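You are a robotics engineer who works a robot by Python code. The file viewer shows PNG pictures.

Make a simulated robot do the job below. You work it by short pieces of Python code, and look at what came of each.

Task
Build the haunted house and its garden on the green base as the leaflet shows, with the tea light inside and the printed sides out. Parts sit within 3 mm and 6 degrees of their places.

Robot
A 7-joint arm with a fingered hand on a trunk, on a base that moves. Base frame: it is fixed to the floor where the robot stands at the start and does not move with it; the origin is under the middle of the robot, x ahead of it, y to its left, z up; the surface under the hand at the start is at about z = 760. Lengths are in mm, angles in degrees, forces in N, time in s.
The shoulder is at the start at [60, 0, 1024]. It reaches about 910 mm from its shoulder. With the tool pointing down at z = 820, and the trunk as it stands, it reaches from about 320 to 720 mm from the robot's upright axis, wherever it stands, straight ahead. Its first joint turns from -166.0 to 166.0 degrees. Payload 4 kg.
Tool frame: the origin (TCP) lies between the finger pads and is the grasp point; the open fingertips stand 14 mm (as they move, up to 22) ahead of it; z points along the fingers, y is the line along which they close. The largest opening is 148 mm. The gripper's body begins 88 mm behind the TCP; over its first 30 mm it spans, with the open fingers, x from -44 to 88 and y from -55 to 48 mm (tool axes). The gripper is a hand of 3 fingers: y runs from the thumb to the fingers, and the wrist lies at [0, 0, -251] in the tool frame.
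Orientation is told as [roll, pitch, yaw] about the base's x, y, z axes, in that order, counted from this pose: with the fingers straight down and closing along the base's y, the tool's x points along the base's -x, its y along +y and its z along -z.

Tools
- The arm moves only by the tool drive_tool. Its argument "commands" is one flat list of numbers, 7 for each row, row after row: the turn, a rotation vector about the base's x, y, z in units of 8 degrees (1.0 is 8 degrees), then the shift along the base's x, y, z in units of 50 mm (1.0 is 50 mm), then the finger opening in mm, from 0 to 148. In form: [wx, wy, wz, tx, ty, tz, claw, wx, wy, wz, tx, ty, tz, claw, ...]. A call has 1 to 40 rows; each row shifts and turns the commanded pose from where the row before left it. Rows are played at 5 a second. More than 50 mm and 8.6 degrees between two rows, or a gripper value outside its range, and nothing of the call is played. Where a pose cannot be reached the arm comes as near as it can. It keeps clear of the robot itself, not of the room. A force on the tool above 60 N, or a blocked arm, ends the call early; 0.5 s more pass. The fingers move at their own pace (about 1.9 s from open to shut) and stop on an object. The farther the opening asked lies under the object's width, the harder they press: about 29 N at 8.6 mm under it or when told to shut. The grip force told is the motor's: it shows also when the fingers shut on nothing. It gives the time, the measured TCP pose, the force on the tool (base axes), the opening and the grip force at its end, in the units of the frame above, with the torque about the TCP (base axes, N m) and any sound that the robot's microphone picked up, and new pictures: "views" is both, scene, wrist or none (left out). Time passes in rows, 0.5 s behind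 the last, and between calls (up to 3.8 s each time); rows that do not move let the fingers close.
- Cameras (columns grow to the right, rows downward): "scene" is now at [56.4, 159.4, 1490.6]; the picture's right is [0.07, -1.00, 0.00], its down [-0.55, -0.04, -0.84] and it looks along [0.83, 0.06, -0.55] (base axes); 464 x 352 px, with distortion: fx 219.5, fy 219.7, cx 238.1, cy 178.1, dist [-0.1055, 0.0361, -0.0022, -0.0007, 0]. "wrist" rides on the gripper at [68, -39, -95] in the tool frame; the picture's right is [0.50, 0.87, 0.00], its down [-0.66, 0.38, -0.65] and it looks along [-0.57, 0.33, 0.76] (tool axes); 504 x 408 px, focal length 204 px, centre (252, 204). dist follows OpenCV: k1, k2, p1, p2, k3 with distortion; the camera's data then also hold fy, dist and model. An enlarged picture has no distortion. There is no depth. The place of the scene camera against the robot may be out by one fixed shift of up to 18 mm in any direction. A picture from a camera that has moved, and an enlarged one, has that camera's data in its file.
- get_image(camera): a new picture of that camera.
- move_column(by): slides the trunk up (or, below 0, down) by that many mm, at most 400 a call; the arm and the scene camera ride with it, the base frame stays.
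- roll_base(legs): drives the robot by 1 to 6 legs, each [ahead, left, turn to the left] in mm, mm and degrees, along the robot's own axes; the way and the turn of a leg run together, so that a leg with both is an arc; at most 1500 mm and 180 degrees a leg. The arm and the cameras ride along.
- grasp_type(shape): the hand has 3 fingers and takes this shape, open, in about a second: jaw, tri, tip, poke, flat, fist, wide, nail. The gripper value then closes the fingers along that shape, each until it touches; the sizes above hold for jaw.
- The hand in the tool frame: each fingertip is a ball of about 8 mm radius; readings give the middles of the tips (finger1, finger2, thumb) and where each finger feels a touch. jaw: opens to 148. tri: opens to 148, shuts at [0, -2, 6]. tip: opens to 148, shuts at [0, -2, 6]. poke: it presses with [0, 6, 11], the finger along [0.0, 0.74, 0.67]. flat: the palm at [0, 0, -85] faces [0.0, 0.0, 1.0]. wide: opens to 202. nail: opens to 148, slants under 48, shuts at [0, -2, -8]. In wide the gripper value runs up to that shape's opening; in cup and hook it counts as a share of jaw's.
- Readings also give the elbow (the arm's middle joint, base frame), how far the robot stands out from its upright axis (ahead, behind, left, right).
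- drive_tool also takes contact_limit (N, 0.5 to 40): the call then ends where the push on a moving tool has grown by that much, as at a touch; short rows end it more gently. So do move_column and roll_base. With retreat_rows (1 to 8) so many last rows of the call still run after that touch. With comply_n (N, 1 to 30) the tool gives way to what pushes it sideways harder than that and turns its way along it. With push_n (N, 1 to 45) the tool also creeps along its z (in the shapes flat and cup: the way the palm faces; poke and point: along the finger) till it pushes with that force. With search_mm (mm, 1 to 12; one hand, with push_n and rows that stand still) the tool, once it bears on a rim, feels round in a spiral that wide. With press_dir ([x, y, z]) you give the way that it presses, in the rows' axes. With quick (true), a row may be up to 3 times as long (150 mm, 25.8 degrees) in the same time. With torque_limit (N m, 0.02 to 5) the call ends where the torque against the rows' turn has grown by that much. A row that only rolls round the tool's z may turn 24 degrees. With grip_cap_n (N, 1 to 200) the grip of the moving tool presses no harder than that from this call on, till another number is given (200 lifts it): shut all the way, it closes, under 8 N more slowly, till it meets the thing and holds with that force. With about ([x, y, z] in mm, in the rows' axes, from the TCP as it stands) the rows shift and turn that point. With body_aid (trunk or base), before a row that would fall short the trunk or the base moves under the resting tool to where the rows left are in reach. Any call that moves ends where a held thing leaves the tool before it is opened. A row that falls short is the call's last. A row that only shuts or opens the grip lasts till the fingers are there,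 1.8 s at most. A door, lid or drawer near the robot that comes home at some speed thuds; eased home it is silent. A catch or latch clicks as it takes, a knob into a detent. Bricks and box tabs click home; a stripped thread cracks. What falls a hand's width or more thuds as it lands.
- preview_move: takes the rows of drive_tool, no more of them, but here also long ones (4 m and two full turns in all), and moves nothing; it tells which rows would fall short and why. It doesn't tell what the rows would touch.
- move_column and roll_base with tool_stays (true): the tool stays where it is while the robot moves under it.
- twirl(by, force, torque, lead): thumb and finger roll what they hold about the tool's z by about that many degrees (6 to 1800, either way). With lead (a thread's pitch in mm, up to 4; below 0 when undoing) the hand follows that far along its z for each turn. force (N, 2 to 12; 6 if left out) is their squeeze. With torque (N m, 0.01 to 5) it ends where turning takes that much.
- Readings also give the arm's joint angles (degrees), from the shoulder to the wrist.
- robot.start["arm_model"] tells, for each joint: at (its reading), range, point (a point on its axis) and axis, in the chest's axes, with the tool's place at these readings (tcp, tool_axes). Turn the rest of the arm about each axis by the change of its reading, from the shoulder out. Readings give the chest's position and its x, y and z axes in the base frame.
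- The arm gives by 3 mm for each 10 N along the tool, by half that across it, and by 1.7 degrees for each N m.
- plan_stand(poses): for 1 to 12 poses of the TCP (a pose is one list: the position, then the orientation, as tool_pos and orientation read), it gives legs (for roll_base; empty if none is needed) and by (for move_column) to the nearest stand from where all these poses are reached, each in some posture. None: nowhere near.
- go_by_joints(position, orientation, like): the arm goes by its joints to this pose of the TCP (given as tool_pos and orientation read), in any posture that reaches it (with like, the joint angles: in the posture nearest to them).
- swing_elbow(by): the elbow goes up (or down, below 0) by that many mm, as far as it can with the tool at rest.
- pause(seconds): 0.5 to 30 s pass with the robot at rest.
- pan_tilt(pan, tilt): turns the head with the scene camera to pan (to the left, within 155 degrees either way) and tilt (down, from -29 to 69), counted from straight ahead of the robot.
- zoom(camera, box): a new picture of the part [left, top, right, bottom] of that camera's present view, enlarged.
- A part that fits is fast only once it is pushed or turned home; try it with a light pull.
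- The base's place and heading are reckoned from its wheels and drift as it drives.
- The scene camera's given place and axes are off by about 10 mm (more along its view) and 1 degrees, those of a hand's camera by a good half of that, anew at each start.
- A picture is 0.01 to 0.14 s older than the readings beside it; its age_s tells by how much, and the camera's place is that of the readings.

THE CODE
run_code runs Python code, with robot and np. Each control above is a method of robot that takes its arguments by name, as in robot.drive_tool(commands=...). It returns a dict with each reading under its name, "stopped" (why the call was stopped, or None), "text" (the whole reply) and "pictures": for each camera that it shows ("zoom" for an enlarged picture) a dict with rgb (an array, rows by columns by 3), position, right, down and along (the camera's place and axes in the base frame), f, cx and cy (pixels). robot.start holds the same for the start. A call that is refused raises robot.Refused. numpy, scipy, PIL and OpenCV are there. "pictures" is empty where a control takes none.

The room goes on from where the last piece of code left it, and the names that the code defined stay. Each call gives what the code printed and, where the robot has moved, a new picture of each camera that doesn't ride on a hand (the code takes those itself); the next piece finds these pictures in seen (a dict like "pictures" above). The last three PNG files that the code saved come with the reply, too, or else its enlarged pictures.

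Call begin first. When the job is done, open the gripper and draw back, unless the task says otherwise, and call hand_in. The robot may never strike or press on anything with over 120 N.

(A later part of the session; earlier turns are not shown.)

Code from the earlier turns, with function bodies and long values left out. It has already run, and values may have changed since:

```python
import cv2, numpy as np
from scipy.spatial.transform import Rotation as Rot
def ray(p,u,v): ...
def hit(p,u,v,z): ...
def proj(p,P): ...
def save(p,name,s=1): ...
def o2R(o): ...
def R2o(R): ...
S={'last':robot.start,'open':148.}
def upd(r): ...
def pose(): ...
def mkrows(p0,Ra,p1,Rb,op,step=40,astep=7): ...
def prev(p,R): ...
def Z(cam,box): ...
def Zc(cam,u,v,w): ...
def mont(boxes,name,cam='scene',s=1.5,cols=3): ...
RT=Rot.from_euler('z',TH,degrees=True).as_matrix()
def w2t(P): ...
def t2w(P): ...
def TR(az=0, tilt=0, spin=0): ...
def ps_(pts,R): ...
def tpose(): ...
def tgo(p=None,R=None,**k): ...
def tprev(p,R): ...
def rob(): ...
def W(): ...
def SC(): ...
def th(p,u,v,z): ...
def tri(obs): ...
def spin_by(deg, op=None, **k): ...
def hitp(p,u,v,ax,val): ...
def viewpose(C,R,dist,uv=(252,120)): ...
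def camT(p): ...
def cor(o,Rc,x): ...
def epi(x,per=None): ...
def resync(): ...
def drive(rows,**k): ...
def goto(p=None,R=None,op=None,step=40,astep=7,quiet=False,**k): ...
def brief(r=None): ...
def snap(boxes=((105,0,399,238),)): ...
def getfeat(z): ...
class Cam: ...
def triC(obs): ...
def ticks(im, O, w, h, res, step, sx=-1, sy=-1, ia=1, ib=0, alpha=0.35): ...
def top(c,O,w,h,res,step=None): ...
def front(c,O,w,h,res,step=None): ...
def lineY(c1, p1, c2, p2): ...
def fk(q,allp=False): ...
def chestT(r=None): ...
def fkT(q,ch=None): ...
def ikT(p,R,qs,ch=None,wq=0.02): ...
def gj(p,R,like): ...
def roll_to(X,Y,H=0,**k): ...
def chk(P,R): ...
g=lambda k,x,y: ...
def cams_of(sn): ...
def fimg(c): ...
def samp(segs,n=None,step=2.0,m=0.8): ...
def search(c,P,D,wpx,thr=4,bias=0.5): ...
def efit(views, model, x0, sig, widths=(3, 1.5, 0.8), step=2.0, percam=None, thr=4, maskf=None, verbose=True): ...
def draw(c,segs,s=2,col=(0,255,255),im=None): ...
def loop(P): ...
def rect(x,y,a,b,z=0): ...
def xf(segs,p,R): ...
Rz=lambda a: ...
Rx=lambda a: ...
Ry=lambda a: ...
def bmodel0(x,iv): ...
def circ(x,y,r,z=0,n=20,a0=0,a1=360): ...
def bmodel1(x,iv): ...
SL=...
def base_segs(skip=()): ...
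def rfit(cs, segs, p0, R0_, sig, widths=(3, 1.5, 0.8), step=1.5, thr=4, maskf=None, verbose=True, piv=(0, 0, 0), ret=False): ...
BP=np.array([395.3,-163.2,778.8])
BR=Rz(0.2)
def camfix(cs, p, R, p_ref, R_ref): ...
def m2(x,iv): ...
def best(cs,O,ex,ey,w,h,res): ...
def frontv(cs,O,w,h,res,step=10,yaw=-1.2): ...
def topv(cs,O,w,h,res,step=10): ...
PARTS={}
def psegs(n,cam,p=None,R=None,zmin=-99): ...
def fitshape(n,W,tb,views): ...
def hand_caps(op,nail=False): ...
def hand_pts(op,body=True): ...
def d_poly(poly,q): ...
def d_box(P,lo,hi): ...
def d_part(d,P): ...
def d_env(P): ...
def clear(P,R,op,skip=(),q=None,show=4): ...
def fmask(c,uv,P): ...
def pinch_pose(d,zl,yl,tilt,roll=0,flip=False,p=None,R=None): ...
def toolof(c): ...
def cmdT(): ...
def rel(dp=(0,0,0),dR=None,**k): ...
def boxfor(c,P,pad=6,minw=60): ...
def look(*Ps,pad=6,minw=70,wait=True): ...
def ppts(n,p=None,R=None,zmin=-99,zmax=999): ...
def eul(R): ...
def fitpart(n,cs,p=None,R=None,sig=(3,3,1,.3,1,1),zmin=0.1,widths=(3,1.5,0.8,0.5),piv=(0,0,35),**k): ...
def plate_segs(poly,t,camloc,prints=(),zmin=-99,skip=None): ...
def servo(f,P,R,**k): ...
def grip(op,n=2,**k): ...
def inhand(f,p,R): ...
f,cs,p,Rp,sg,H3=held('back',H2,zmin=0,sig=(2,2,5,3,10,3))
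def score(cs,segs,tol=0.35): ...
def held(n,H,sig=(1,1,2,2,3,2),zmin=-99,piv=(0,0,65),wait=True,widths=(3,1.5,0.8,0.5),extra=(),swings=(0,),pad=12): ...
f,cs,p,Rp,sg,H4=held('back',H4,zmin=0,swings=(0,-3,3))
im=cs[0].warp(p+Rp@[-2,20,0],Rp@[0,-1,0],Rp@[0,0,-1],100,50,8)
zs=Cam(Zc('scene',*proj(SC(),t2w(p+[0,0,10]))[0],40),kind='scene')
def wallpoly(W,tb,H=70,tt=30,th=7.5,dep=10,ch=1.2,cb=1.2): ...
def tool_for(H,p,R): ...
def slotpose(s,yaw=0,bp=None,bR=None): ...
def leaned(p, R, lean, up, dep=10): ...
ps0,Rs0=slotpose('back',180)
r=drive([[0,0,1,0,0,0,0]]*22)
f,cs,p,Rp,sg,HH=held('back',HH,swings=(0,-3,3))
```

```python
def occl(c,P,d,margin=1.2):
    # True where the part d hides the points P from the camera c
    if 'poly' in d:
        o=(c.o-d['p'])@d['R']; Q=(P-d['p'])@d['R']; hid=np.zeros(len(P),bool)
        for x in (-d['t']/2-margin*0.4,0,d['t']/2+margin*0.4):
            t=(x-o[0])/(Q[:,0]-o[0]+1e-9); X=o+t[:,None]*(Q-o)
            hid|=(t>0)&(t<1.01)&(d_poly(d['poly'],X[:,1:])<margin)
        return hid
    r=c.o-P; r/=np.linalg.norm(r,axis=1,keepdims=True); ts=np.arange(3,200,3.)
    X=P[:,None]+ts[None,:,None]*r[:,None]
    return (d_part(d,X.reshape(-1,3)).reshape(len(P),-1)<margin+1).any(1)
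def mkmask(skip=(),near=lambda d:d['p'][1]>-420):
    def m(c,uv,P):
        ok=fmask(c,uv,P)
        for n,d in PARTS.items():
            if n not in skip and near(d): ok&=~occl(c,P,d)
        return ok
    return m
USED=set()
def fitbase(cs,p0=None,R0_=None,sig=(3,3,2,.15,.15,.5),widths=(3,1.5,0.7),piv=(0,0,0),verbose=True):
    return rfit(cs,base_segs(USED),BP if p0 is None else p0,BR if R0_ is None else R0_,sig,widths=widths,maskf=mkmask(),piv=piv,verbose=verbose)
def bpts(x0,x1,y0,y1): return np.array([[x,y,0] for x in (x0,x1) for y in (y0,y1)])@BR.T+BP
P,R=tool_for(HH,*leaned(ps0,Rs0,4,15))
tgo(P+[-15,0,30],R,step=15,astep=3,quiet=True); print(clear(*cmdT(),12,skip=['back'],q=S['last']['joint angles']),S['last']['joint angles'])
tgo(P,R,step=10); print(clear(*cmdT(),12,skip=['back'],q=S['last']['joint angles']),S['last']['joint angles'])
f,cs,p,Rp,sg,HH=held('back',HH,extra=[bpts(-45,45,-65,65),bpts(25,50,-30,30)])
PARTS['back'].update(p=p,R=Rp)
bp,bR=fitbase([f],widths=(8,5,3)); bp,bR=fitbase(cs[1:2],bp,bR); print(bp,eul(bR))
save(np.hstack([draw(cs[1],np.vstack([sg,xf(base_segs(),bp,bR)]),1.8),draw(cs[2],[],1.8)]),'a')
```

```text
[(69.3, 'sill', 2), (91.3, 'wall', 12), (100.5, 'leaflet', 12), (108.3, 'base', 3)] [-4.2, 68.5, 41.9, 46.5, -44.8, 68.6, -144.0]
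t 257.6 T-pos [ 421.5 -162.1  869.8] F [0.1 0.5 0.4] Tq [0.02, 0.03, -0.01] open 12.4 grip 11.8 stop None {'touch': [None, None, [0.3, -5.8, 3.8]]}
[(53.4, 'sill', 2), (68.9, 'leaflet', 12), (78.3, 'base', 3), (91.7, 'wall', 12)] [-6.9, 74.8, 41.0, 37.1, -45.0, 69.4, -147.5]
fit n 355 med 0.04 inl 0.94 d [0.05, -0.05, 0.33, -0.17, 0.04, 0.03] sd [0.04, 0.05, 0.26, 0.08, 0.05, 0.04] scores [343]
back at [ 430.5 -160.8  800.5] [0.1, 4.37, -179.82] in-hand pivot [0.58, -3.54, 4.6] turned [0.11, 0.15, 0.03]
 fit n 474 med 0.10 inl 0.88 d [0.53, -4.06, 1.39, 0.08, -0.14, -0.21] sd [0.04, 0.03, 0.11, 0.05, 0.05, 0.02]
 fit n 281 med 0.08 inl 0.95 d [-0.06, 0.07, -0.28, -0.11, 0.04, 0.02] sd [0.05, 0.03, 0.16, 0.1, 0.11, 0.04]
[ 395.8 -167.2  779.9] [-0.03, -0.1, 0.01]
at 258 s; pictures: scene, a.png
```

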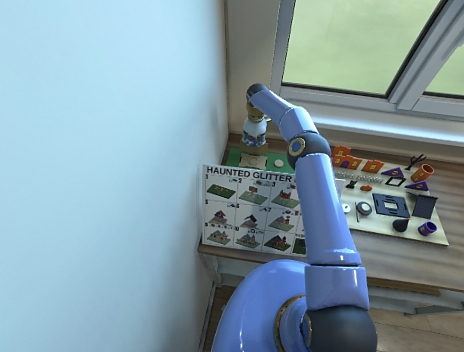

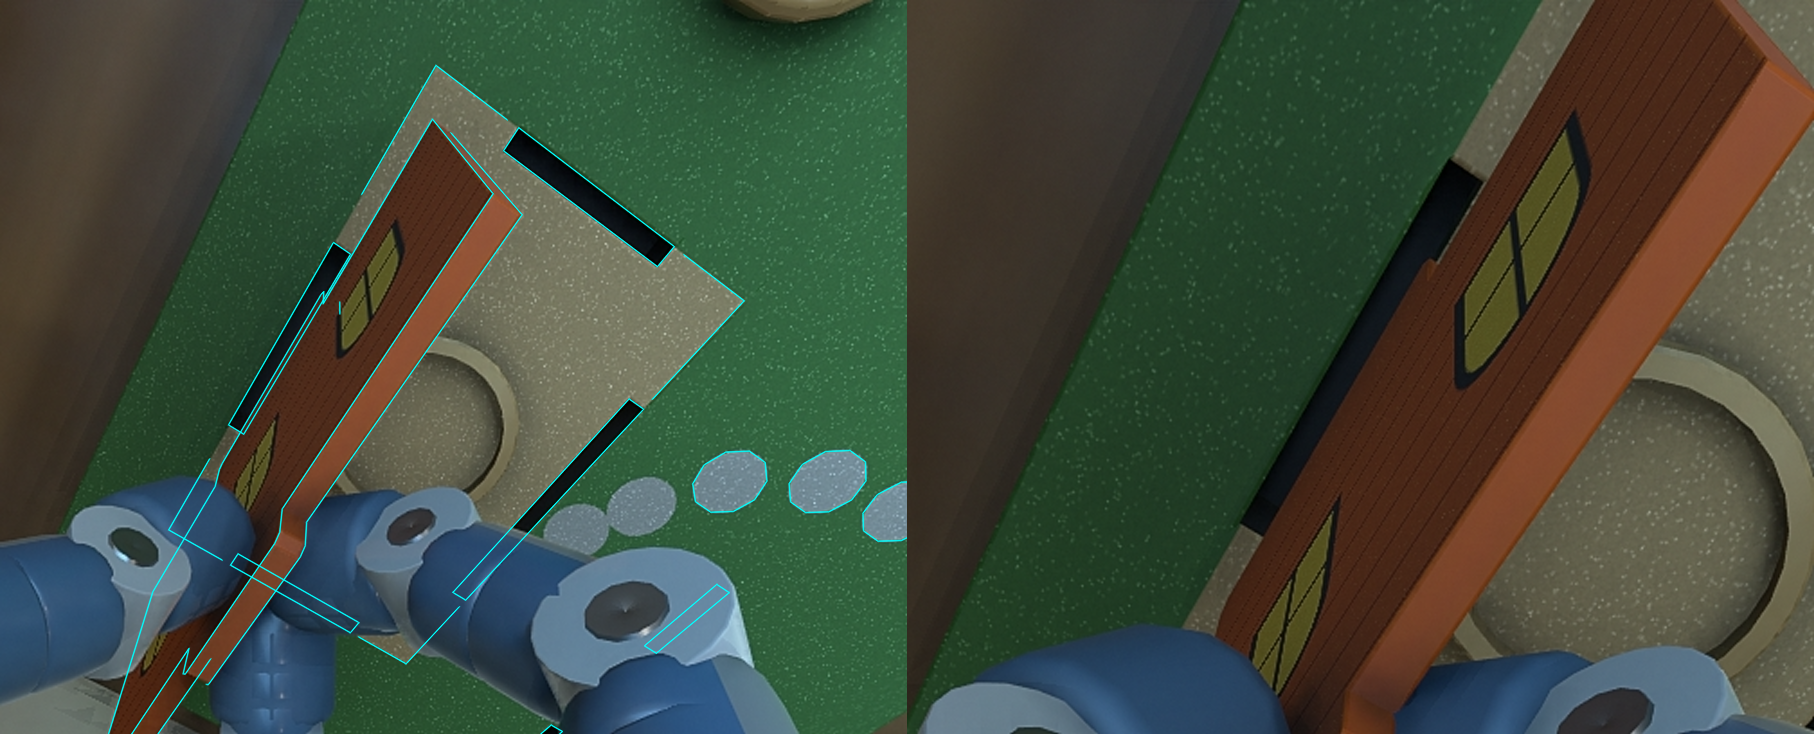

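```python
import io,contextlib
def quietly(fn,*a,**k):
    with contextlib.redirect_stdout(io.StringIO()) as b: r=fn(*a,**k)
    return r,b.getvalue()
def measure(n,s,yaw,piv=(0,0,65),box=None,zmin=-99,swings=(0,),dep=10,sig=(1,1,2,2,3,2)):
    global HH,BP,BR,LAST
    sx,sy,a,b=SL[s]
    box=box or (sx-70,sx+45,sy-60,sy+60)
    (f,cs,p,Rp,sg,HH),txt=quietly(held,n,HH,piv=piv,extra=[bpts(*box),bpts(sx-a/2-8,sx+a/2+8,sy-b/2-8,sy+b/2+8)],zmin=zmin,swings=swings,sig=sig)
    PARTS[n].update(p=p,R=Rp)
    bp,bR=fitbase([f],widths=(3,2),verbose=False); (bp,bR),t2=quietly(fitbase,cs[1:],bp,bR,widths=(1.2,0.6),piv=(sx,sy,0))
    ps,Rs=slotpose(s,yaw,bp,bR)
    e=(p+Rp@[0,0,-dep]-ps)@bR; ang=bR.T@Rot.from_matrix(Rp@Rs.T).as_rotvec(degrees=True)
    print('tab-slot',e.round(2).tolist(),'ang',ang.round(2).tolist(),'|',txt.split('\n')[0][:28],txt.split('in-hand')[1].strip(),'|',t2[:28])
    BP=bp; BR=Rz(eul(bR)[2])
    LAST=dict(f=f,cs=cs,p=p,R=Rp,sg=sg,bp=bp,bR=bR,ps=ps,Rs=Rs,e=e,ang=ang,n=n,dep=dep)
    return LAST
def align(L,lean,up,rot=True,off=(0,0),**k):
    p1,R1=leaned(L['ps']+[off[0],off[1],0],L['Rs'],lean,up,L['dep'])
    if not rot:
        R1=L['R']; p1=L['ps']+[off[0],off[1],up]+R1@[0,0,L['dep']]
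    pt,Rt=toolof(L['f']); P,R=tool_for(HH,p1,R1)
    k.setdefault('step',4); k.setdefault('quiet',True)
    return rel(P-pt,R@Rt.T,**k)
def showL(name='a'):
    L=LAST; save(np.hstack([draw(L['cs'][1],np.vstack([L['sg'],xf(base_segs(USED),L['bp'],L['bR'])]),1.5),draw(L['cs'][2],[],1.5)]),name)
BP=bp.copy(); BR=Rz(eul(bR)[2])
L=measure('back','back',180); align(L,4,4)
L=measure('back','back',180); align(L,4,2.5)
L=measure('back','back',180); align(L,4,2.5,rot=False)
L=measure('back','back',180); showL()
```

```text
tab-slot [-2.61, 6.41, 10.67] ang [-0.09, -4.28, 0.15] | fit n 355 med 0.04 inl 0.95  pivot [0.6, -3.55, 4.6] turned [-0.0, -0.0, -0.0] |  fit n 330 med 0.07 inl 0.95
tab-slot [0.26, 0.3, 5.11] ang [0.38, -4.05, 0.19] | fit n 357 med 0.04 inl 0.96  pivot [0.63, -3.55, 4.49] turned [0.03, 0.1, 0.02] |  fit n 219 med 0.05 inl 0.97
tab-slot [-0.51, -0.01, 2.05] ang [-0.16, -4.19, -0.26] | fit n 347 med 0.03 inl 0.90  pivot [0.61, -3.59, 4.38] turned [-0.07, -0.04, 0.01] |  fit n 265 med 0.07 inl 0.97
tab-slot [0.84, 0.31, 2.67] ang [-0.14, -4.32, -0.31] | fit n 360 med 0.05 inl 0.94  pivot [0.61, -3.52, 4.62] turned [0.07, -0.1, -0.03] |  fit n 207 med 0.05 inl 0.98
at 262 s; pictures: scene, a.png
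```

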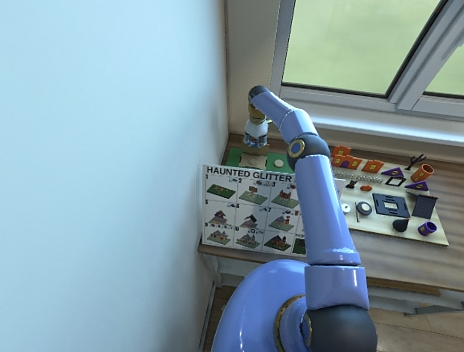

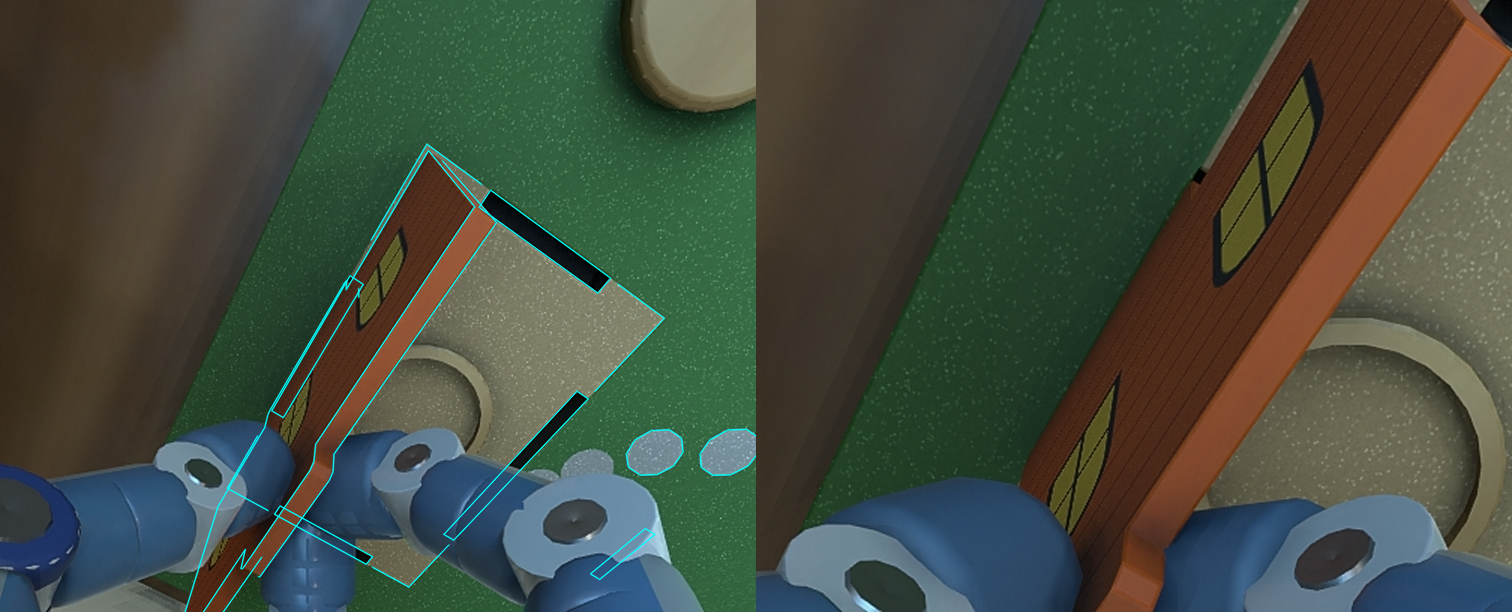

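```python
print(S['last']['joint angles'],S['last']['chest position'])
L=measure('back','back',180)
for d in ([0,0,0],[-0.3,0,0],[-0.3,0,0],[-0.3,0,0],[-0.3,0,0],[0.3,0,0],[0.3,0,0]):
    rel(d,quiet=True); print(d,S['last']['joint angles'],S['last']['chest position']); L=measure('back','back',180)
```

```text
[-6.7, 75.9, 40.7, 36.1, -45.0, 69.1, -147.9] [1139.1, 549.2, 1103.3]
tab-slot [0.83, 0.28, 2.66] ang [-0.18, -4.32, -0.3] | fit n 356 med 0.04 inl 0.96  pivot [0.6, -3.52, 4.62] turned [-0.04, 0.0, 0.0] |  fit n 209 med 0.05 inl 0.97
[0, 0, 0] [-6.7, 75.9, 40.7, 36.1, -45.0, 69.1, -147.9] [1139.1, 549.2, 1103.3]
tab-slot [0.83, 0.27, 2.59] ang [-0.19, -4.33, -0.3] | fit n 357 med 0.04 inl 0.94  pivot [0.6, -3.52, 4.65] turned [-0.01, -0.01, 0.0] |  fit n 208 med 0.05 inl 0.97
[-0.3, 0, 0] [-6.7, 75.9, 40.7, 36.1, -45.0, 69.1, -147.9] [1139.1, 549.2, 1103.3]
tab-slot [0.82, 0.27, 2.58] ang [-0.2, -4.33, -0.3] | fit n 358 med 0.04 inl 0.94  pivot [0.59, -3.51, 4.66] turned [-0.01, -0.0, -0.0] |  fit n 209 med 0.05 inl 0.97
[-0.3, 0, 0] [-6.7, 75.9, 40.7, 36.1, -45.0, 69.1, -147.9] [1139.1, 549.2, 1103.3]
tab-slot [0.82, 0.28, 2.6] ang [-0.19, -4.32, -0.31] | fit n 358 med 0.04 inl 0.94  pivot [0.6, -3.51, 4.66] turned [0.0, 0.01, -0.0] |  fit n 209 med 0.04 inl 0.97
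[-0.3, 0, 0] [-6.6, 75.7, 40.7, 36.8, -45.0, 68.8, -147.6] [1139.1, 549.2, 1103.3]
tab-slot [-0.21, 0.22, 2.34] ang [-0.17, -4.23, -0.29] | fit n 354 med 0.03 inl 0.96  pivot [0.6, -3.54, 4.5] turned [0.01, 0.12, 0.02] |  fit n 227 med 0.05 inl 0.96
[-0.3, 0, 0] [-6.4, 75.4, 40.7, 37.5, -45.0, 68.6, -147.4] [1139.1, 549.2, 1103.3]
tab-slot [-0.83, -0.52, 2.28] ang [-0.05, -4.24, -0.3] | fit n 357 med 0.04 inl 0.93  pivot [0.6, -3.54, 4.52] turned [0.04, -0.06, -0.02] |  fit n 259 med 0.06 inl 0.96
[0.3, 0, 0] [-6.3, 75.4, 40.7, 37.4, -45.0, 68.6, -147.4] [1139.1, 549.2, 1103.3]
tab-slot [-0.8, -0.54, 2.33] ang [-0.1, -4.25, -0.29] | fit n 356 med 0.04 inl 0.94  pivot [0.6, -3.55, 4.52] turned [-0.02, -0.0, 0.0] |  fit n 262 med 0.07 inl 0.97
[0.3, 0, 0] [-6.6, 75.7, 40.7, 36.4, -45.0, 69.0, -147.8] [1139.2, 549.2, 1103.3]
tab-slot [0.36, -0.31, 3.18] ang [-0.13, -4.2, -0.3] | fit n 353 med 0.04 inl 0.94  pivot [0.62, -3.57, 4.49] turned [0.03, 0.07, 0.0] |  fit n 205 med 0.05 inl 0.98
at 269 s; pictures: scene, 514_zoom.png, 515_zoom.png, 516_zoom.png
```

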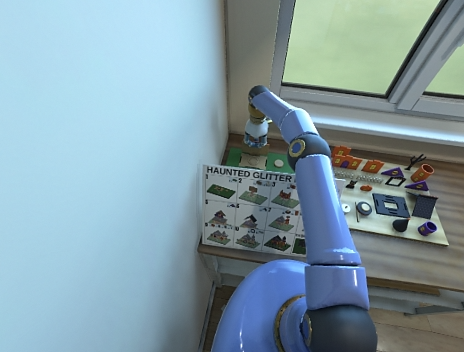

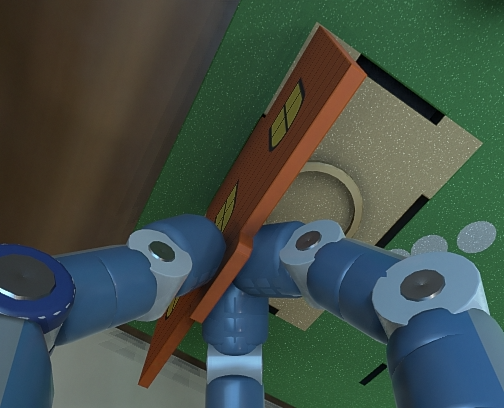

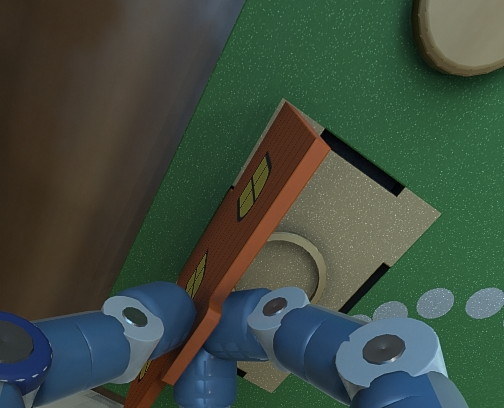

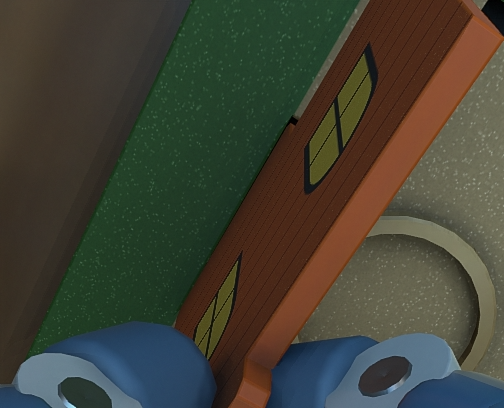

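```python
def Fm():
    r=S['last']; return (np.array(r.get('mean force',r['force']))@RT)
def stepdown(n,s,yaw,dz,gain=0.6,off=(0,0),**k):
    e=LAST['e']; d=np.array([-(e[0]-off[0])*gain,-(e[1]-off[1])*gain,-dz])
    r=rel(d,quiet=True,step=2)
    L=measure(n,s,yaw,**k); print('    cmd',d.round(2).tolist(),'F',Fm().round(2).tolist()); return L
print(Fm())
for i in range(4):
    L=stepdown('back','back',180,1.0)
    if Fm()[2]>1.2: break
showL()
```

```text
[ 0.1 -0.2  0.2]
tab-slot [-0.39, -0.3, 2.22] ang [-0.1, -4.27, -0.29] | fit n 358 med 0.03 inl 0.94  pivot [0.6, -3.54, 4.56] turned [-0.01, -0.04, 0.0] |  fit n 237 med 0.07 inl 0.97
    cmd [-0.22, 0.18, -1.0] F [0.16, 0.02, -0.12]
tab-slot [-0.17, -0.26, 1.03] ang [-0.15, -4.19, -0.28] | fit n 352 med 0.03 inl 0.95  pivot [0.63, -3.58, 4.41] turned [0.01, 0.05, 0.01] |  fit n 199 med 0.04 inl 0.99
    cmd [0.23, 0.18, -1.0] F [-0.21, -0.49, 0.07]
tab-slot [0.8, -0.28, -0.06] ang [-0.29, -4.64, -0.28] | fit n 354 med 0.05 inl 0.86  pivot [0.6, -3.53, 4.76] turned [-0.17, -0.45, 0.01] |  fit n 201 med 0.05 inl 0.97
    cmd [0.1, 0.15, -1.0] F [-0.19, 0.34, -0.24]
tab-slot [0.46, -0.05, -0.3] ang [-0.17, -4.26, -0.32] | fit n 354 med 0.04 inl 0.89  pivot [0.62, -3.57, 4.53] turned [0.13, 0.36, -0.03] |  fit n 203 med 0.04 inl 0.97
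    cmd [-0.48, 0.17, -1.0] F [-0.56, -0.09, -0.03]
at 273 s; pictures: scene, a.png
```

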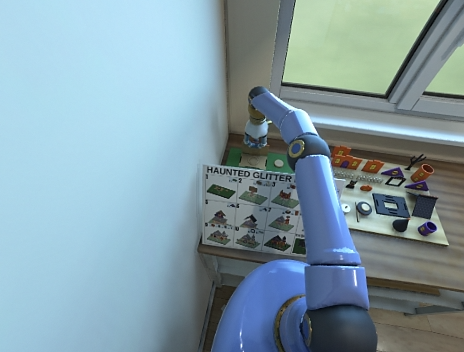

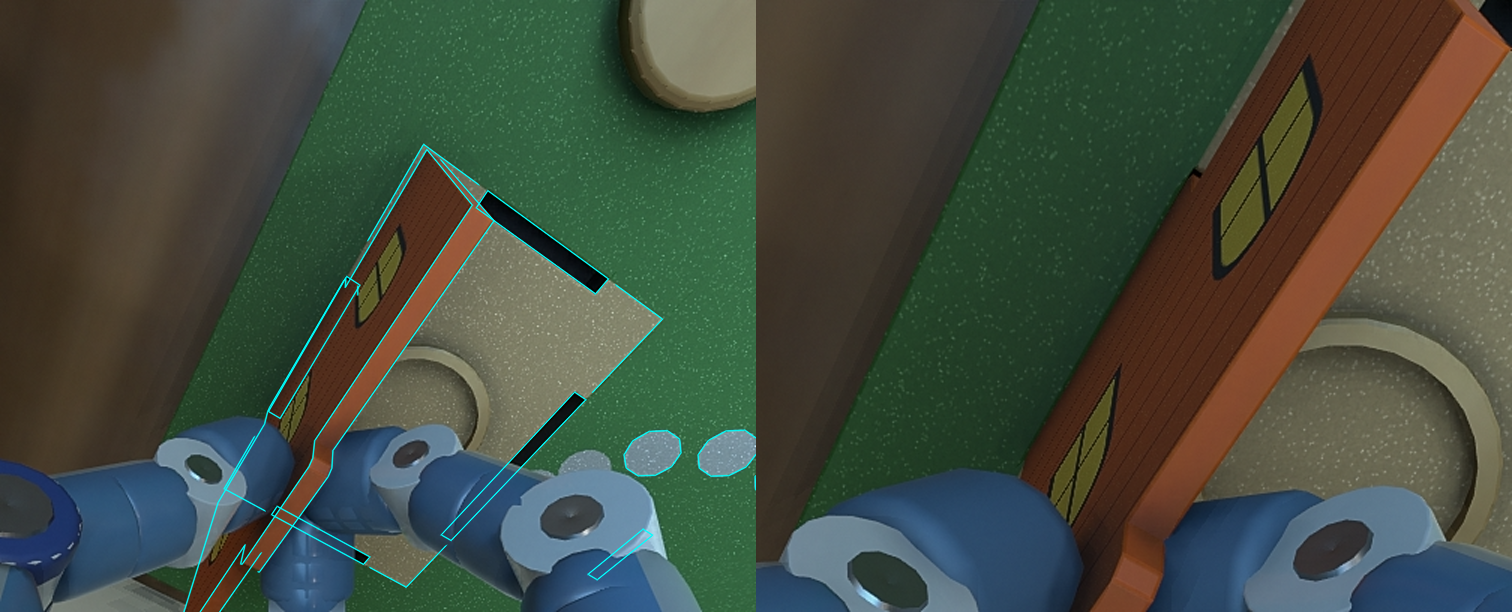

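```python
for i in range(4):
    L=stepdown('back','back',180,1.0)
    if Fm()[2]>1.2: break
showL()
```

```text
tab-slot [0.62, -0.05, -2.62] ang [-0.35, -4.99, -0.13] | fit n 355 med 0.05 inl 0.89  pivot [0.6, -3.52, 4.75] turned [-0.21, -0.73, 0.17] |  fit n 199 med 0.04 inl 0.98
    cmd [-0.28, 0.03, -1.0] F [0.12, 0.04, -0.14]
tab-slot [0.57, 0.04, -3.45] ang [-0.45, -5.25, -0.03] | fit n 357 med 0.05 inl 0.89  pivot [0.62, -3.52, 4.73] turned [-0.1, -0.26, 0.1] |  fit n 199 med 0.05 inl 0.97
    cmd [-0.37, 0.03, -1.0] F [0.25, -0.07, -0.26]
tab-slot [0.6, 0.11, -3.44] ang [-0.44, -5.3, -0.02] | fit n 357 med 0.05 inl 0.91  pivot [0.61, -3.51, 4.82] turned [0.02, -0.02, -0.01] |  fit n 200 med 0.05 inl 0.96
    cmd [-0.34, -0.03, -1.0] F [0.34, -0.35, -0.1]
tab-slot [0.38, 0.13, -4.71] ang [-0.23, -5.45, 0.0] | fit n 356 med 0.04 inl 0.88  pivot [0.6, -3.56, 4.56] turned [0.29, -0.61, 0.05] |  fit n 194 med 0.05 inl 0.97
    cmd [-0.36, -0.07, -1.0] F [-0.04, 0.01, -0.25]
at 277 s; pictures: scene, a.png
```

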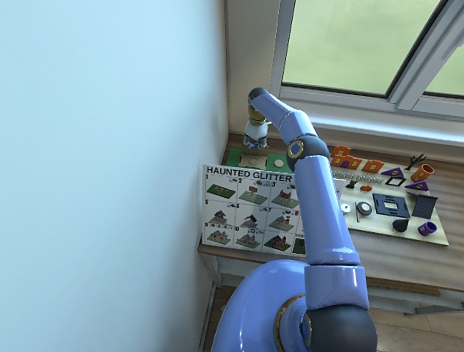

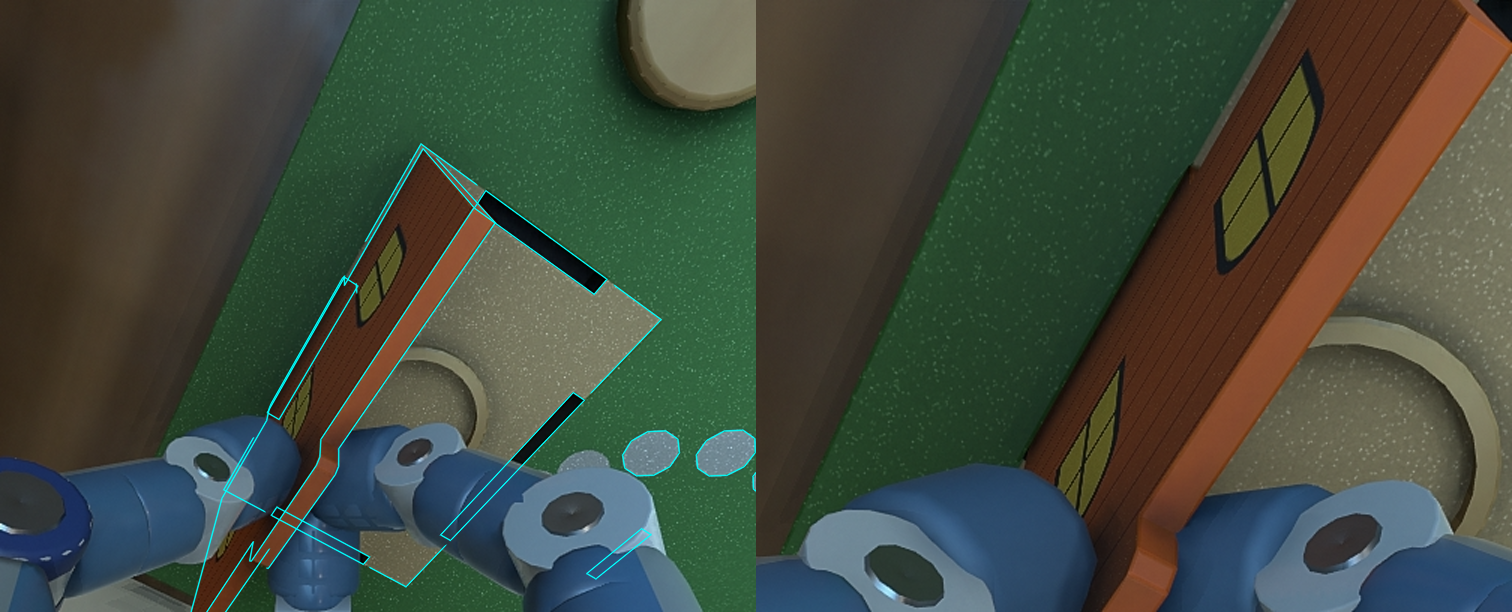

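```python
def upright(L,dz,piv=(0,0,65),dR=None,**k):
    # move the pinch point over the slot
    cur=L['p']+L['R']@piv; want=L['ps']+L['Rs']@piv; d=want-cur; d[2]=-dz
    pt,Rt=toolof(L['f'])
    if dR is not None: d=d+(np.eye(3)-dR)@(cur-pt)
    print(' upright',d); return rel(d,dR,step=1.5,astep=1,quiet=True,**k)
upright(LAST,2,dR=Ry(-1.0),contact_limit=4); print(S['last']['joint angles'])
L=measure('back','back',180,zmin=0); print(Fm())
r=rel([0,0,-4.5],step=0.75,contact_limit=3)
L=measure('back','back',180,zmin=0); print(Fm()); showL()
```

```text
upright [ 6.7 -0.4 -2.1]
[-7.2, 77.4, 40.4, 34.5, -45.1, 68.5, -148.5]
tab-slot [0.72, -0.13, -6.96] ang [-0.29, -1.4, 0.01] | fit n 307 med 0.04 inl 0.92  pivot [0.59, -3.57, 4.95] turned [-0.29, 5.26, 0.01] |  fit n 181 med 0.05 inl 0.97
[-0.3 -0.1 -0.3]
t 280.0 T-pos [ 430.3 -168.2  848.1] F [-0.3 -0.6  0.7] Tq [-0.01, 0.01, -0.03] open 11.9 grip 11.8 stop stopped in row 6: the force on the tool changed by as much as was asked; the commanded pose now lies on the row's line, as far along as the tool got {'touch': [None, None, [0.0, -6.1, 3.4]]}
tab-slot [0.35, 0.38, -9.84] ang [-0.04, -0.47, -0.0] | fit n 329 med 0.03 inl 0.95  pivot [0.61, -3.55, 4.39] turned [0.22, 0.92, -0.04] |  fit n 183 med 0.05 inl 0.97
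[-0.9 -0.2  0.6]
at 281 s; pictures: scene, a.png
```

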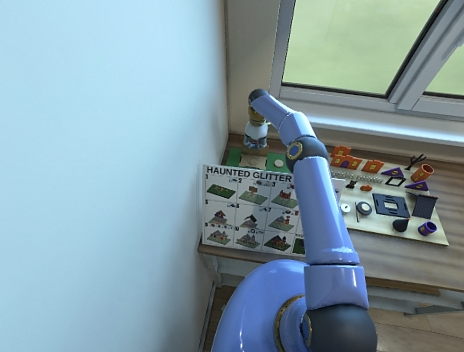

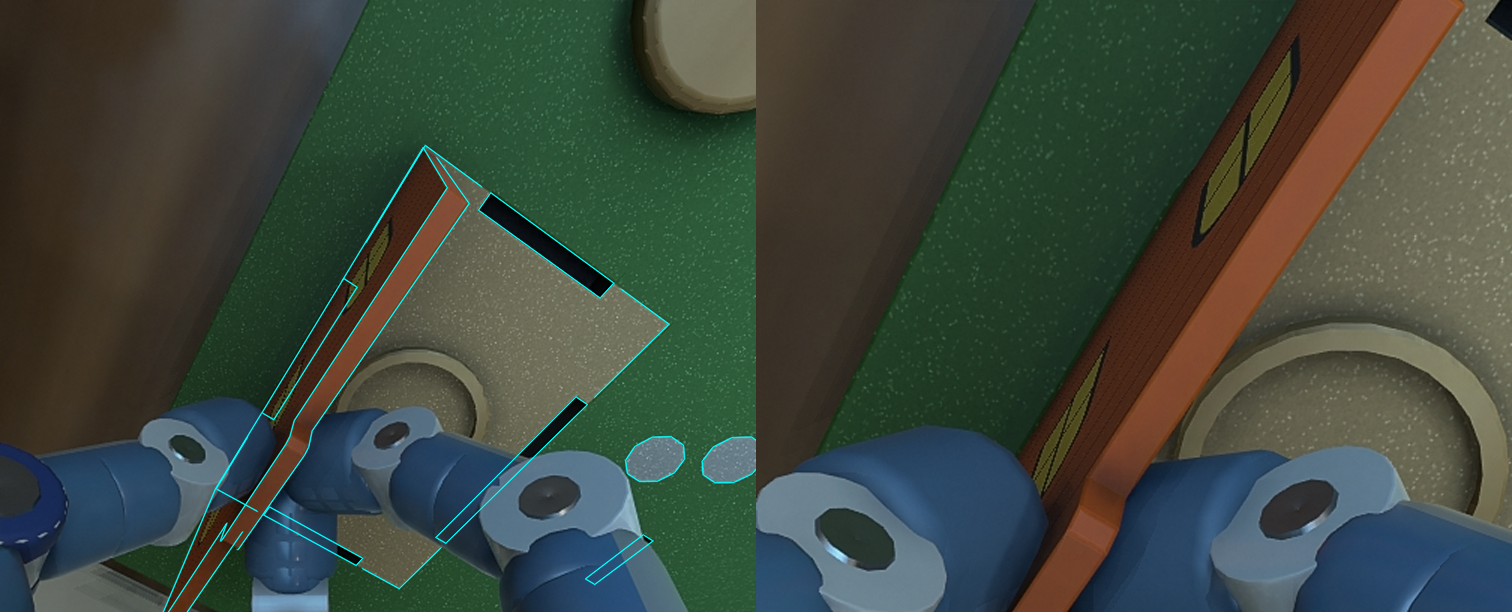

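```python
def checkplaced(n,s,yaw,dep=10):
    ps,Rs=slotpose(s,yaw); sx,sy,a,b=SL[s]
    f,cs=look(ppts(n,ps,Rs,zmin=0),bpts(sx-70,sx+45,sy-60,sy+60),pad=10)
    PARTS[n].update(p=ps,R=Rs)
    bp,bR=fitbase([f],widths=(3,2),verbose=False); bp,bR=fitbase(cs[1:],bp,bR,widths=(1.2,0.6),piv=(sx,sy,0))
    ps,Rs=slotpose(s,yaw,bp,bR)
    p,Rp,sg=fitpart(n,cs[:1],ps,Rs,sig=(1,1,1,1,3,1),zmin=0,piv=(0,0,0))
    print('placed',n,((p-ps)@bR).round(2).tolist(),(bR.T@Rot.from_matrix(Rp@Rs.T).as_rotvec(degrees=True)).round(2).tolist())
    return f,cs,sg
PLACED={}
def sync_placed():
    for n,(pl,Rl) in PLACED.items(): PARTS[n].update(p=BP+BR@pl,R=BR@Rl)
def markplaced(n,s,yaw):
    USED.add(s); PLACED[n]=(np.array([SL[s][0],SL[s][1],0.]),Rz(yaw)); sync_placed()
grip(30,3)
rel([0,0,30],step=6,contact_limit=4)
markplaced('back','back',180)
f,cs,sg=checkplaced('back','back',180)
save(draw(cs[0],sg,1.5),'a')
```

```text
t 282.1 T-pos [ 430.7 -168.1  847.9] F [ 0.4 -0.3  0. ] Tq [-0.04, 0.0, -0.02] open 29.7 grip 0.1 stop None {}
t 283.7 T-pos [ 429.7 -167.4  878.9] F [-0.5  0.3 -0.7] Tq [-0.0, -0.03, 0.01] open 30.1 grip 0.1 stop None {}
 fit n 214 med 0.04 inl 0.99 d [-0.0, 0.09, -0.03, -0.06, 0.01, 0.06] sd [0.09, 0.05, 0.19, 0.11, 0.12, 0.06]
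 fit n 356 med 0.04 inl 0.98 d [0.14, 0.13, 0.52, 0.17, -0.06, -0.06] sd [0.05, 0.08, 0.51, 0.1, 0.05, 0.03]
placed back [0.22, 0.33, -0.46] [-0.13, -0.04, -0.02]
at 284 s; pictures: scene, a.png
```

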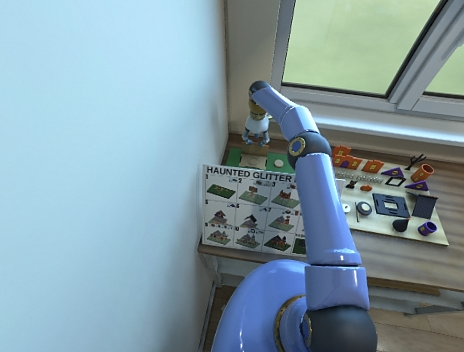

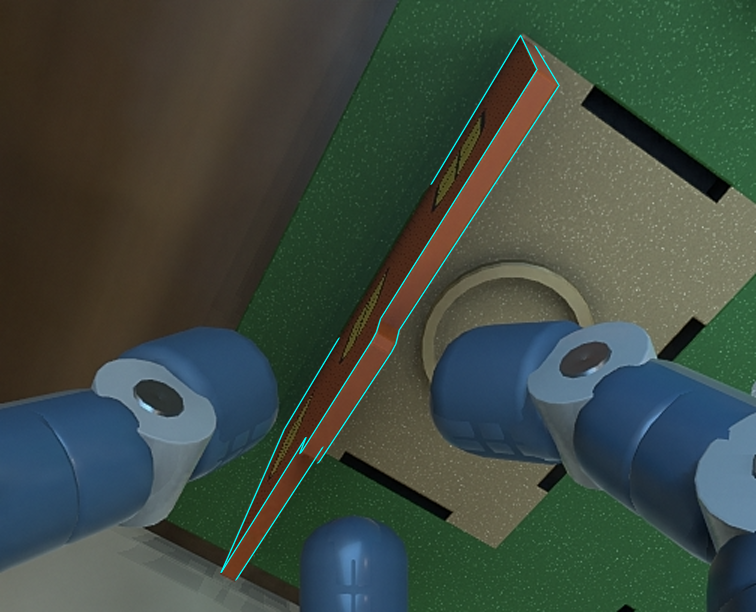

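```python
def pathcheck(P,R,op,skip=(),n=8):
    p0,R0_=cmdT(); rv=Rot.from_matrix(R@R0_.T).as_rotvec(); q=np.array(S['last']['joint angles']); worst=[]; em=0
    for t in np.linspace(0,1,n+1)[1:]:
        p=p0+t*(np.array(P)-p0); Rr=Rot.from_rotvec(rv*t).as_matrix()@R0_
        q,e=ikT(p,Rr,q); em=max(em,e); worst+=clear(p,Rr,op,skip,q,2)
    d={}
    for v,nm,i in sorted(worst): d.setdefault(nm,(v,i))
    return list(d.items())[:3],round(em,1),q
def safego(P,R,op=None,skip=(),minc=8,**k):
    op_=S['open'] if op is None else op
    w,e,q=pathcheck(P,R,max(op_,S['open'],12),skip)
    if w[0][1][0]<minc or e>1: print('NOT GOING',P,w,e,q); raise RuntimeError('unsafe')
    k.setdefault('quiet',True)
    return tgo(P,R,op=op,**k)
safego([340,-200,950],TR(0,0,86),step=20)
r=drive([[0,0,-1,0,0,0,30]]*22); print(r['joint angles'])
safego([330,-540,950],TR(0,0,-90),op=48)
safego([235,-545,880],TR(0,0,-90)); print(S['last']['joint angles'],S['last']['fingertips'])
f,cs=look(np.array([[215+i*40,-545+j*40,780] for i in(-1,1) for j in(-1,1)]))
pt,Rt=toolof(f)
# finger 1 seen on its side plane
d=Rt@[np.cos(np.radians(30)),np.sin(np.radians(30)),0]; nrm=Rt@[0.5,-0.866,0]
zf=Cam(Z('wrist',[240,120,504,334]))
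im=zf.warp(pt+d*50+Rt@[0,0,-25]+nrm*9,d,Rt[:,2],100,100,7); im=ticks(im,[0,50,-25],100,100,7,10,sx=1,sy=1,ia=1,ib=2)
for a,b,rr in hand_caps(48)[3:6]:
    cv2.circle(im,(int((np.hypot(a[0],a[1]))*7),int((a[2]+75)*7)),int(rr*7),(255,0,0),1)
save(np.hstack([cv2.resize(f.im,(865,700)),im]),'a'); tl1=(f,cs); save(cs[0].im,'b')
```

```text
[-11.4, 50.3, 10.3, 62.7, -8.2, 67.7, 21.1]
[27.0, 40.2, 8.7, 95.9, -7.6, 44.3, -15.0] [[28.0, 16.3, 5.4], [-28.3, 15.8, 6.4], [0.7, -32.0, 5.5]]
at 294 s; pictures: scene, a.png, b.png
```

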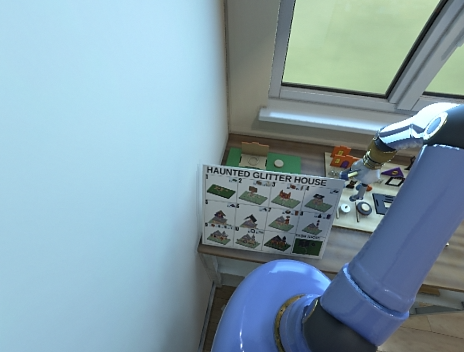

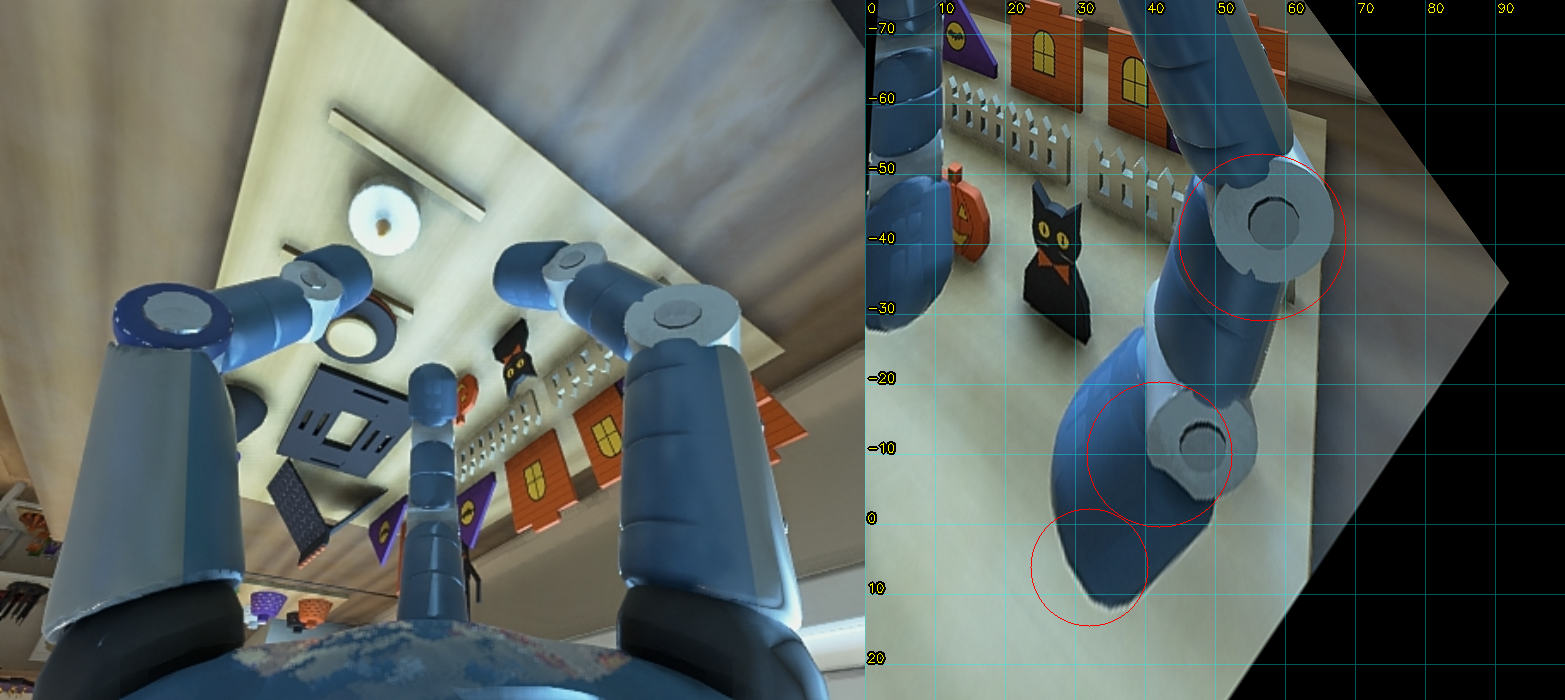

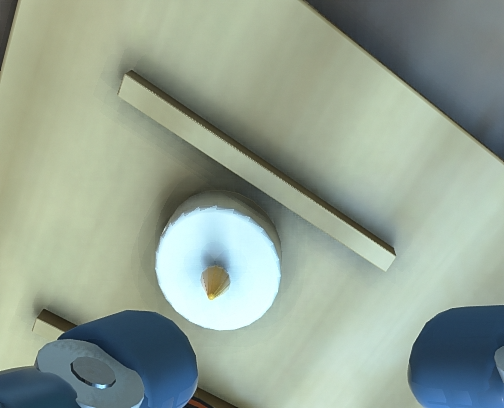

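```python
def hand_caps(op,nail=False):
    rho=8+op/2; caps=[]
    xs=[9,23,32,55,82]
    prof=[(rho,6),(np.interp(rho,xs,[26,39.5,48,66,82]),np.interp(rho,xs,[-9,-10,-11,-14,-17])),(np.interp(rho,xs,[45,53,58,66,72]),np.interp(rho,xs,[-37,-40,-43,-47,-49])),(38,-90)]
    for a in (-90,30,150):
        d=np.array([np.cos(np.radians(a)),np.sin(np.radians(a)),0])
        P=[d*r+[0,0,z] for r,z in prof]
        caps+=[(P[0],P[1],8.),(P[1],P[2],11.),(P[2],P[3],12)]
    return caps
safego([260,-560,870],TR(0,0,-170),op=100)
safego([300,-560,860],TR(0,-10,-200),op=100)
f,cs=look(np.array([[215+i*40,-545+j*40,785] for i in(-1,1) for j in(-1,1)])); tl2=(f,cs)
c1,c2=tl1[1][0],cs[0]
print(c1.hit(218,268,793), c2.o)
save(np.hstack([draw(c1,[],1.8),draw(c2,[],1.8)]),'a')
```

```text
[ 211.2 -552.4  793. ] [ 387.5 -544.   945.2]
at 299 s; pictures: scene, a.png
```

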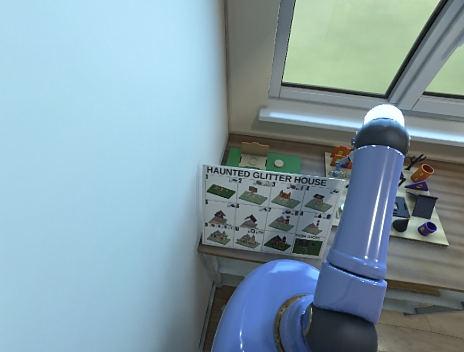

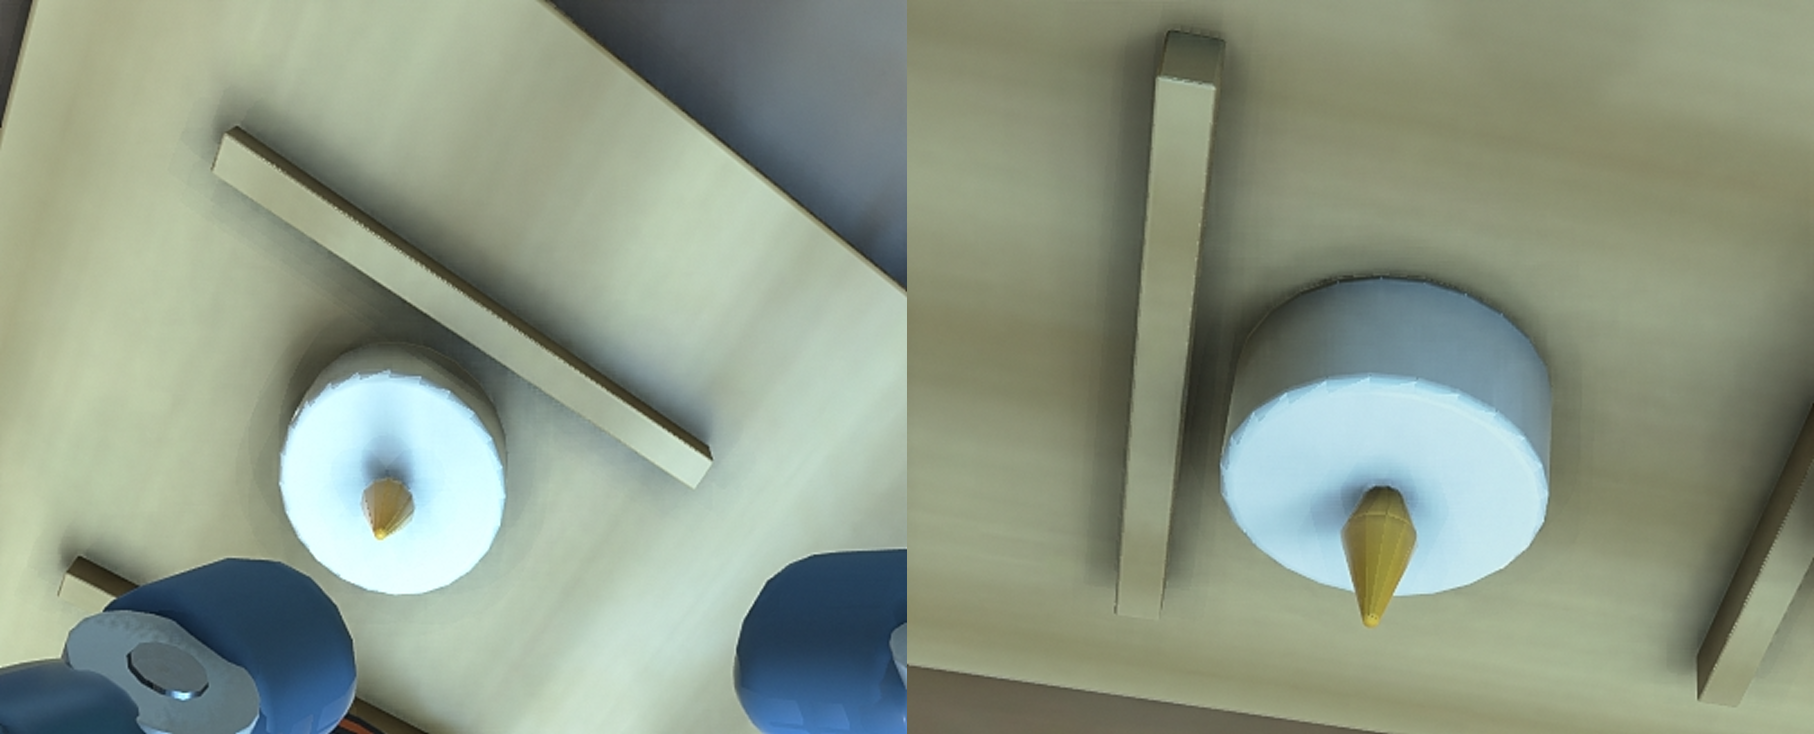

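```python
g=lambda c,x,y,k=0:(c,(x-907*k)/1.8,y/1.8)
tip,e=triC([g(c1,380,536),g(c2,1371,623,1)]); print('flame tip',tip,e)
print('rail top end',triC([g(c1,696,488),g(c2,1216,85,1)]),triC([g(c1,213,170),g(c2,1159,617,1)]),triC([g(c1,712,462),g(c2,1157,77,1)]))
def side_ang(c,ctr):
    v=c.o-ctr; return np.degrees(np.arctan2(v[1],v[0]))
def m3(x,iv):
    c=[c1,c2][iv]; a=side_ang(c,tip)
    return np.array(circ(x[0],x[1],x[2],x[3],12,a+100,a+260)+circ(x[0],x[1],x[4],x[5],12,a-70,a+70))
x,sd,_=efit([[c1],[c2]],m3,[tip[0],tip[1],18,793,19,775],[1,1,1,3,1,2],widths=(2,1.2,0.7),step=1.5); print(x,sd)
save(np.hstack([draw(c1,m3(x,0),1.5),draw(c2,m3(x,1),1.5)]),'a')
```

```text
flame tip [ 211.8 -552.7  812.7] [0.48, 0.48]
rail top end (array([ 258.6, -529.5,  784.4]), [0.23, 0.23]) (array([ 169.1, -526.6,  783.9]), [0.41, 0.41]) (array([ 258.4, -524.1,  784.5]), [0.55, 0.55])
fit n 92 med 0.15 inl 0.83
[ 211.7 -552.7   19.2  793.4   18.5  777.7] [0.1 0.1 0.2 0.3 0.1 0.3]
at 299 s; pictures: a.png
```

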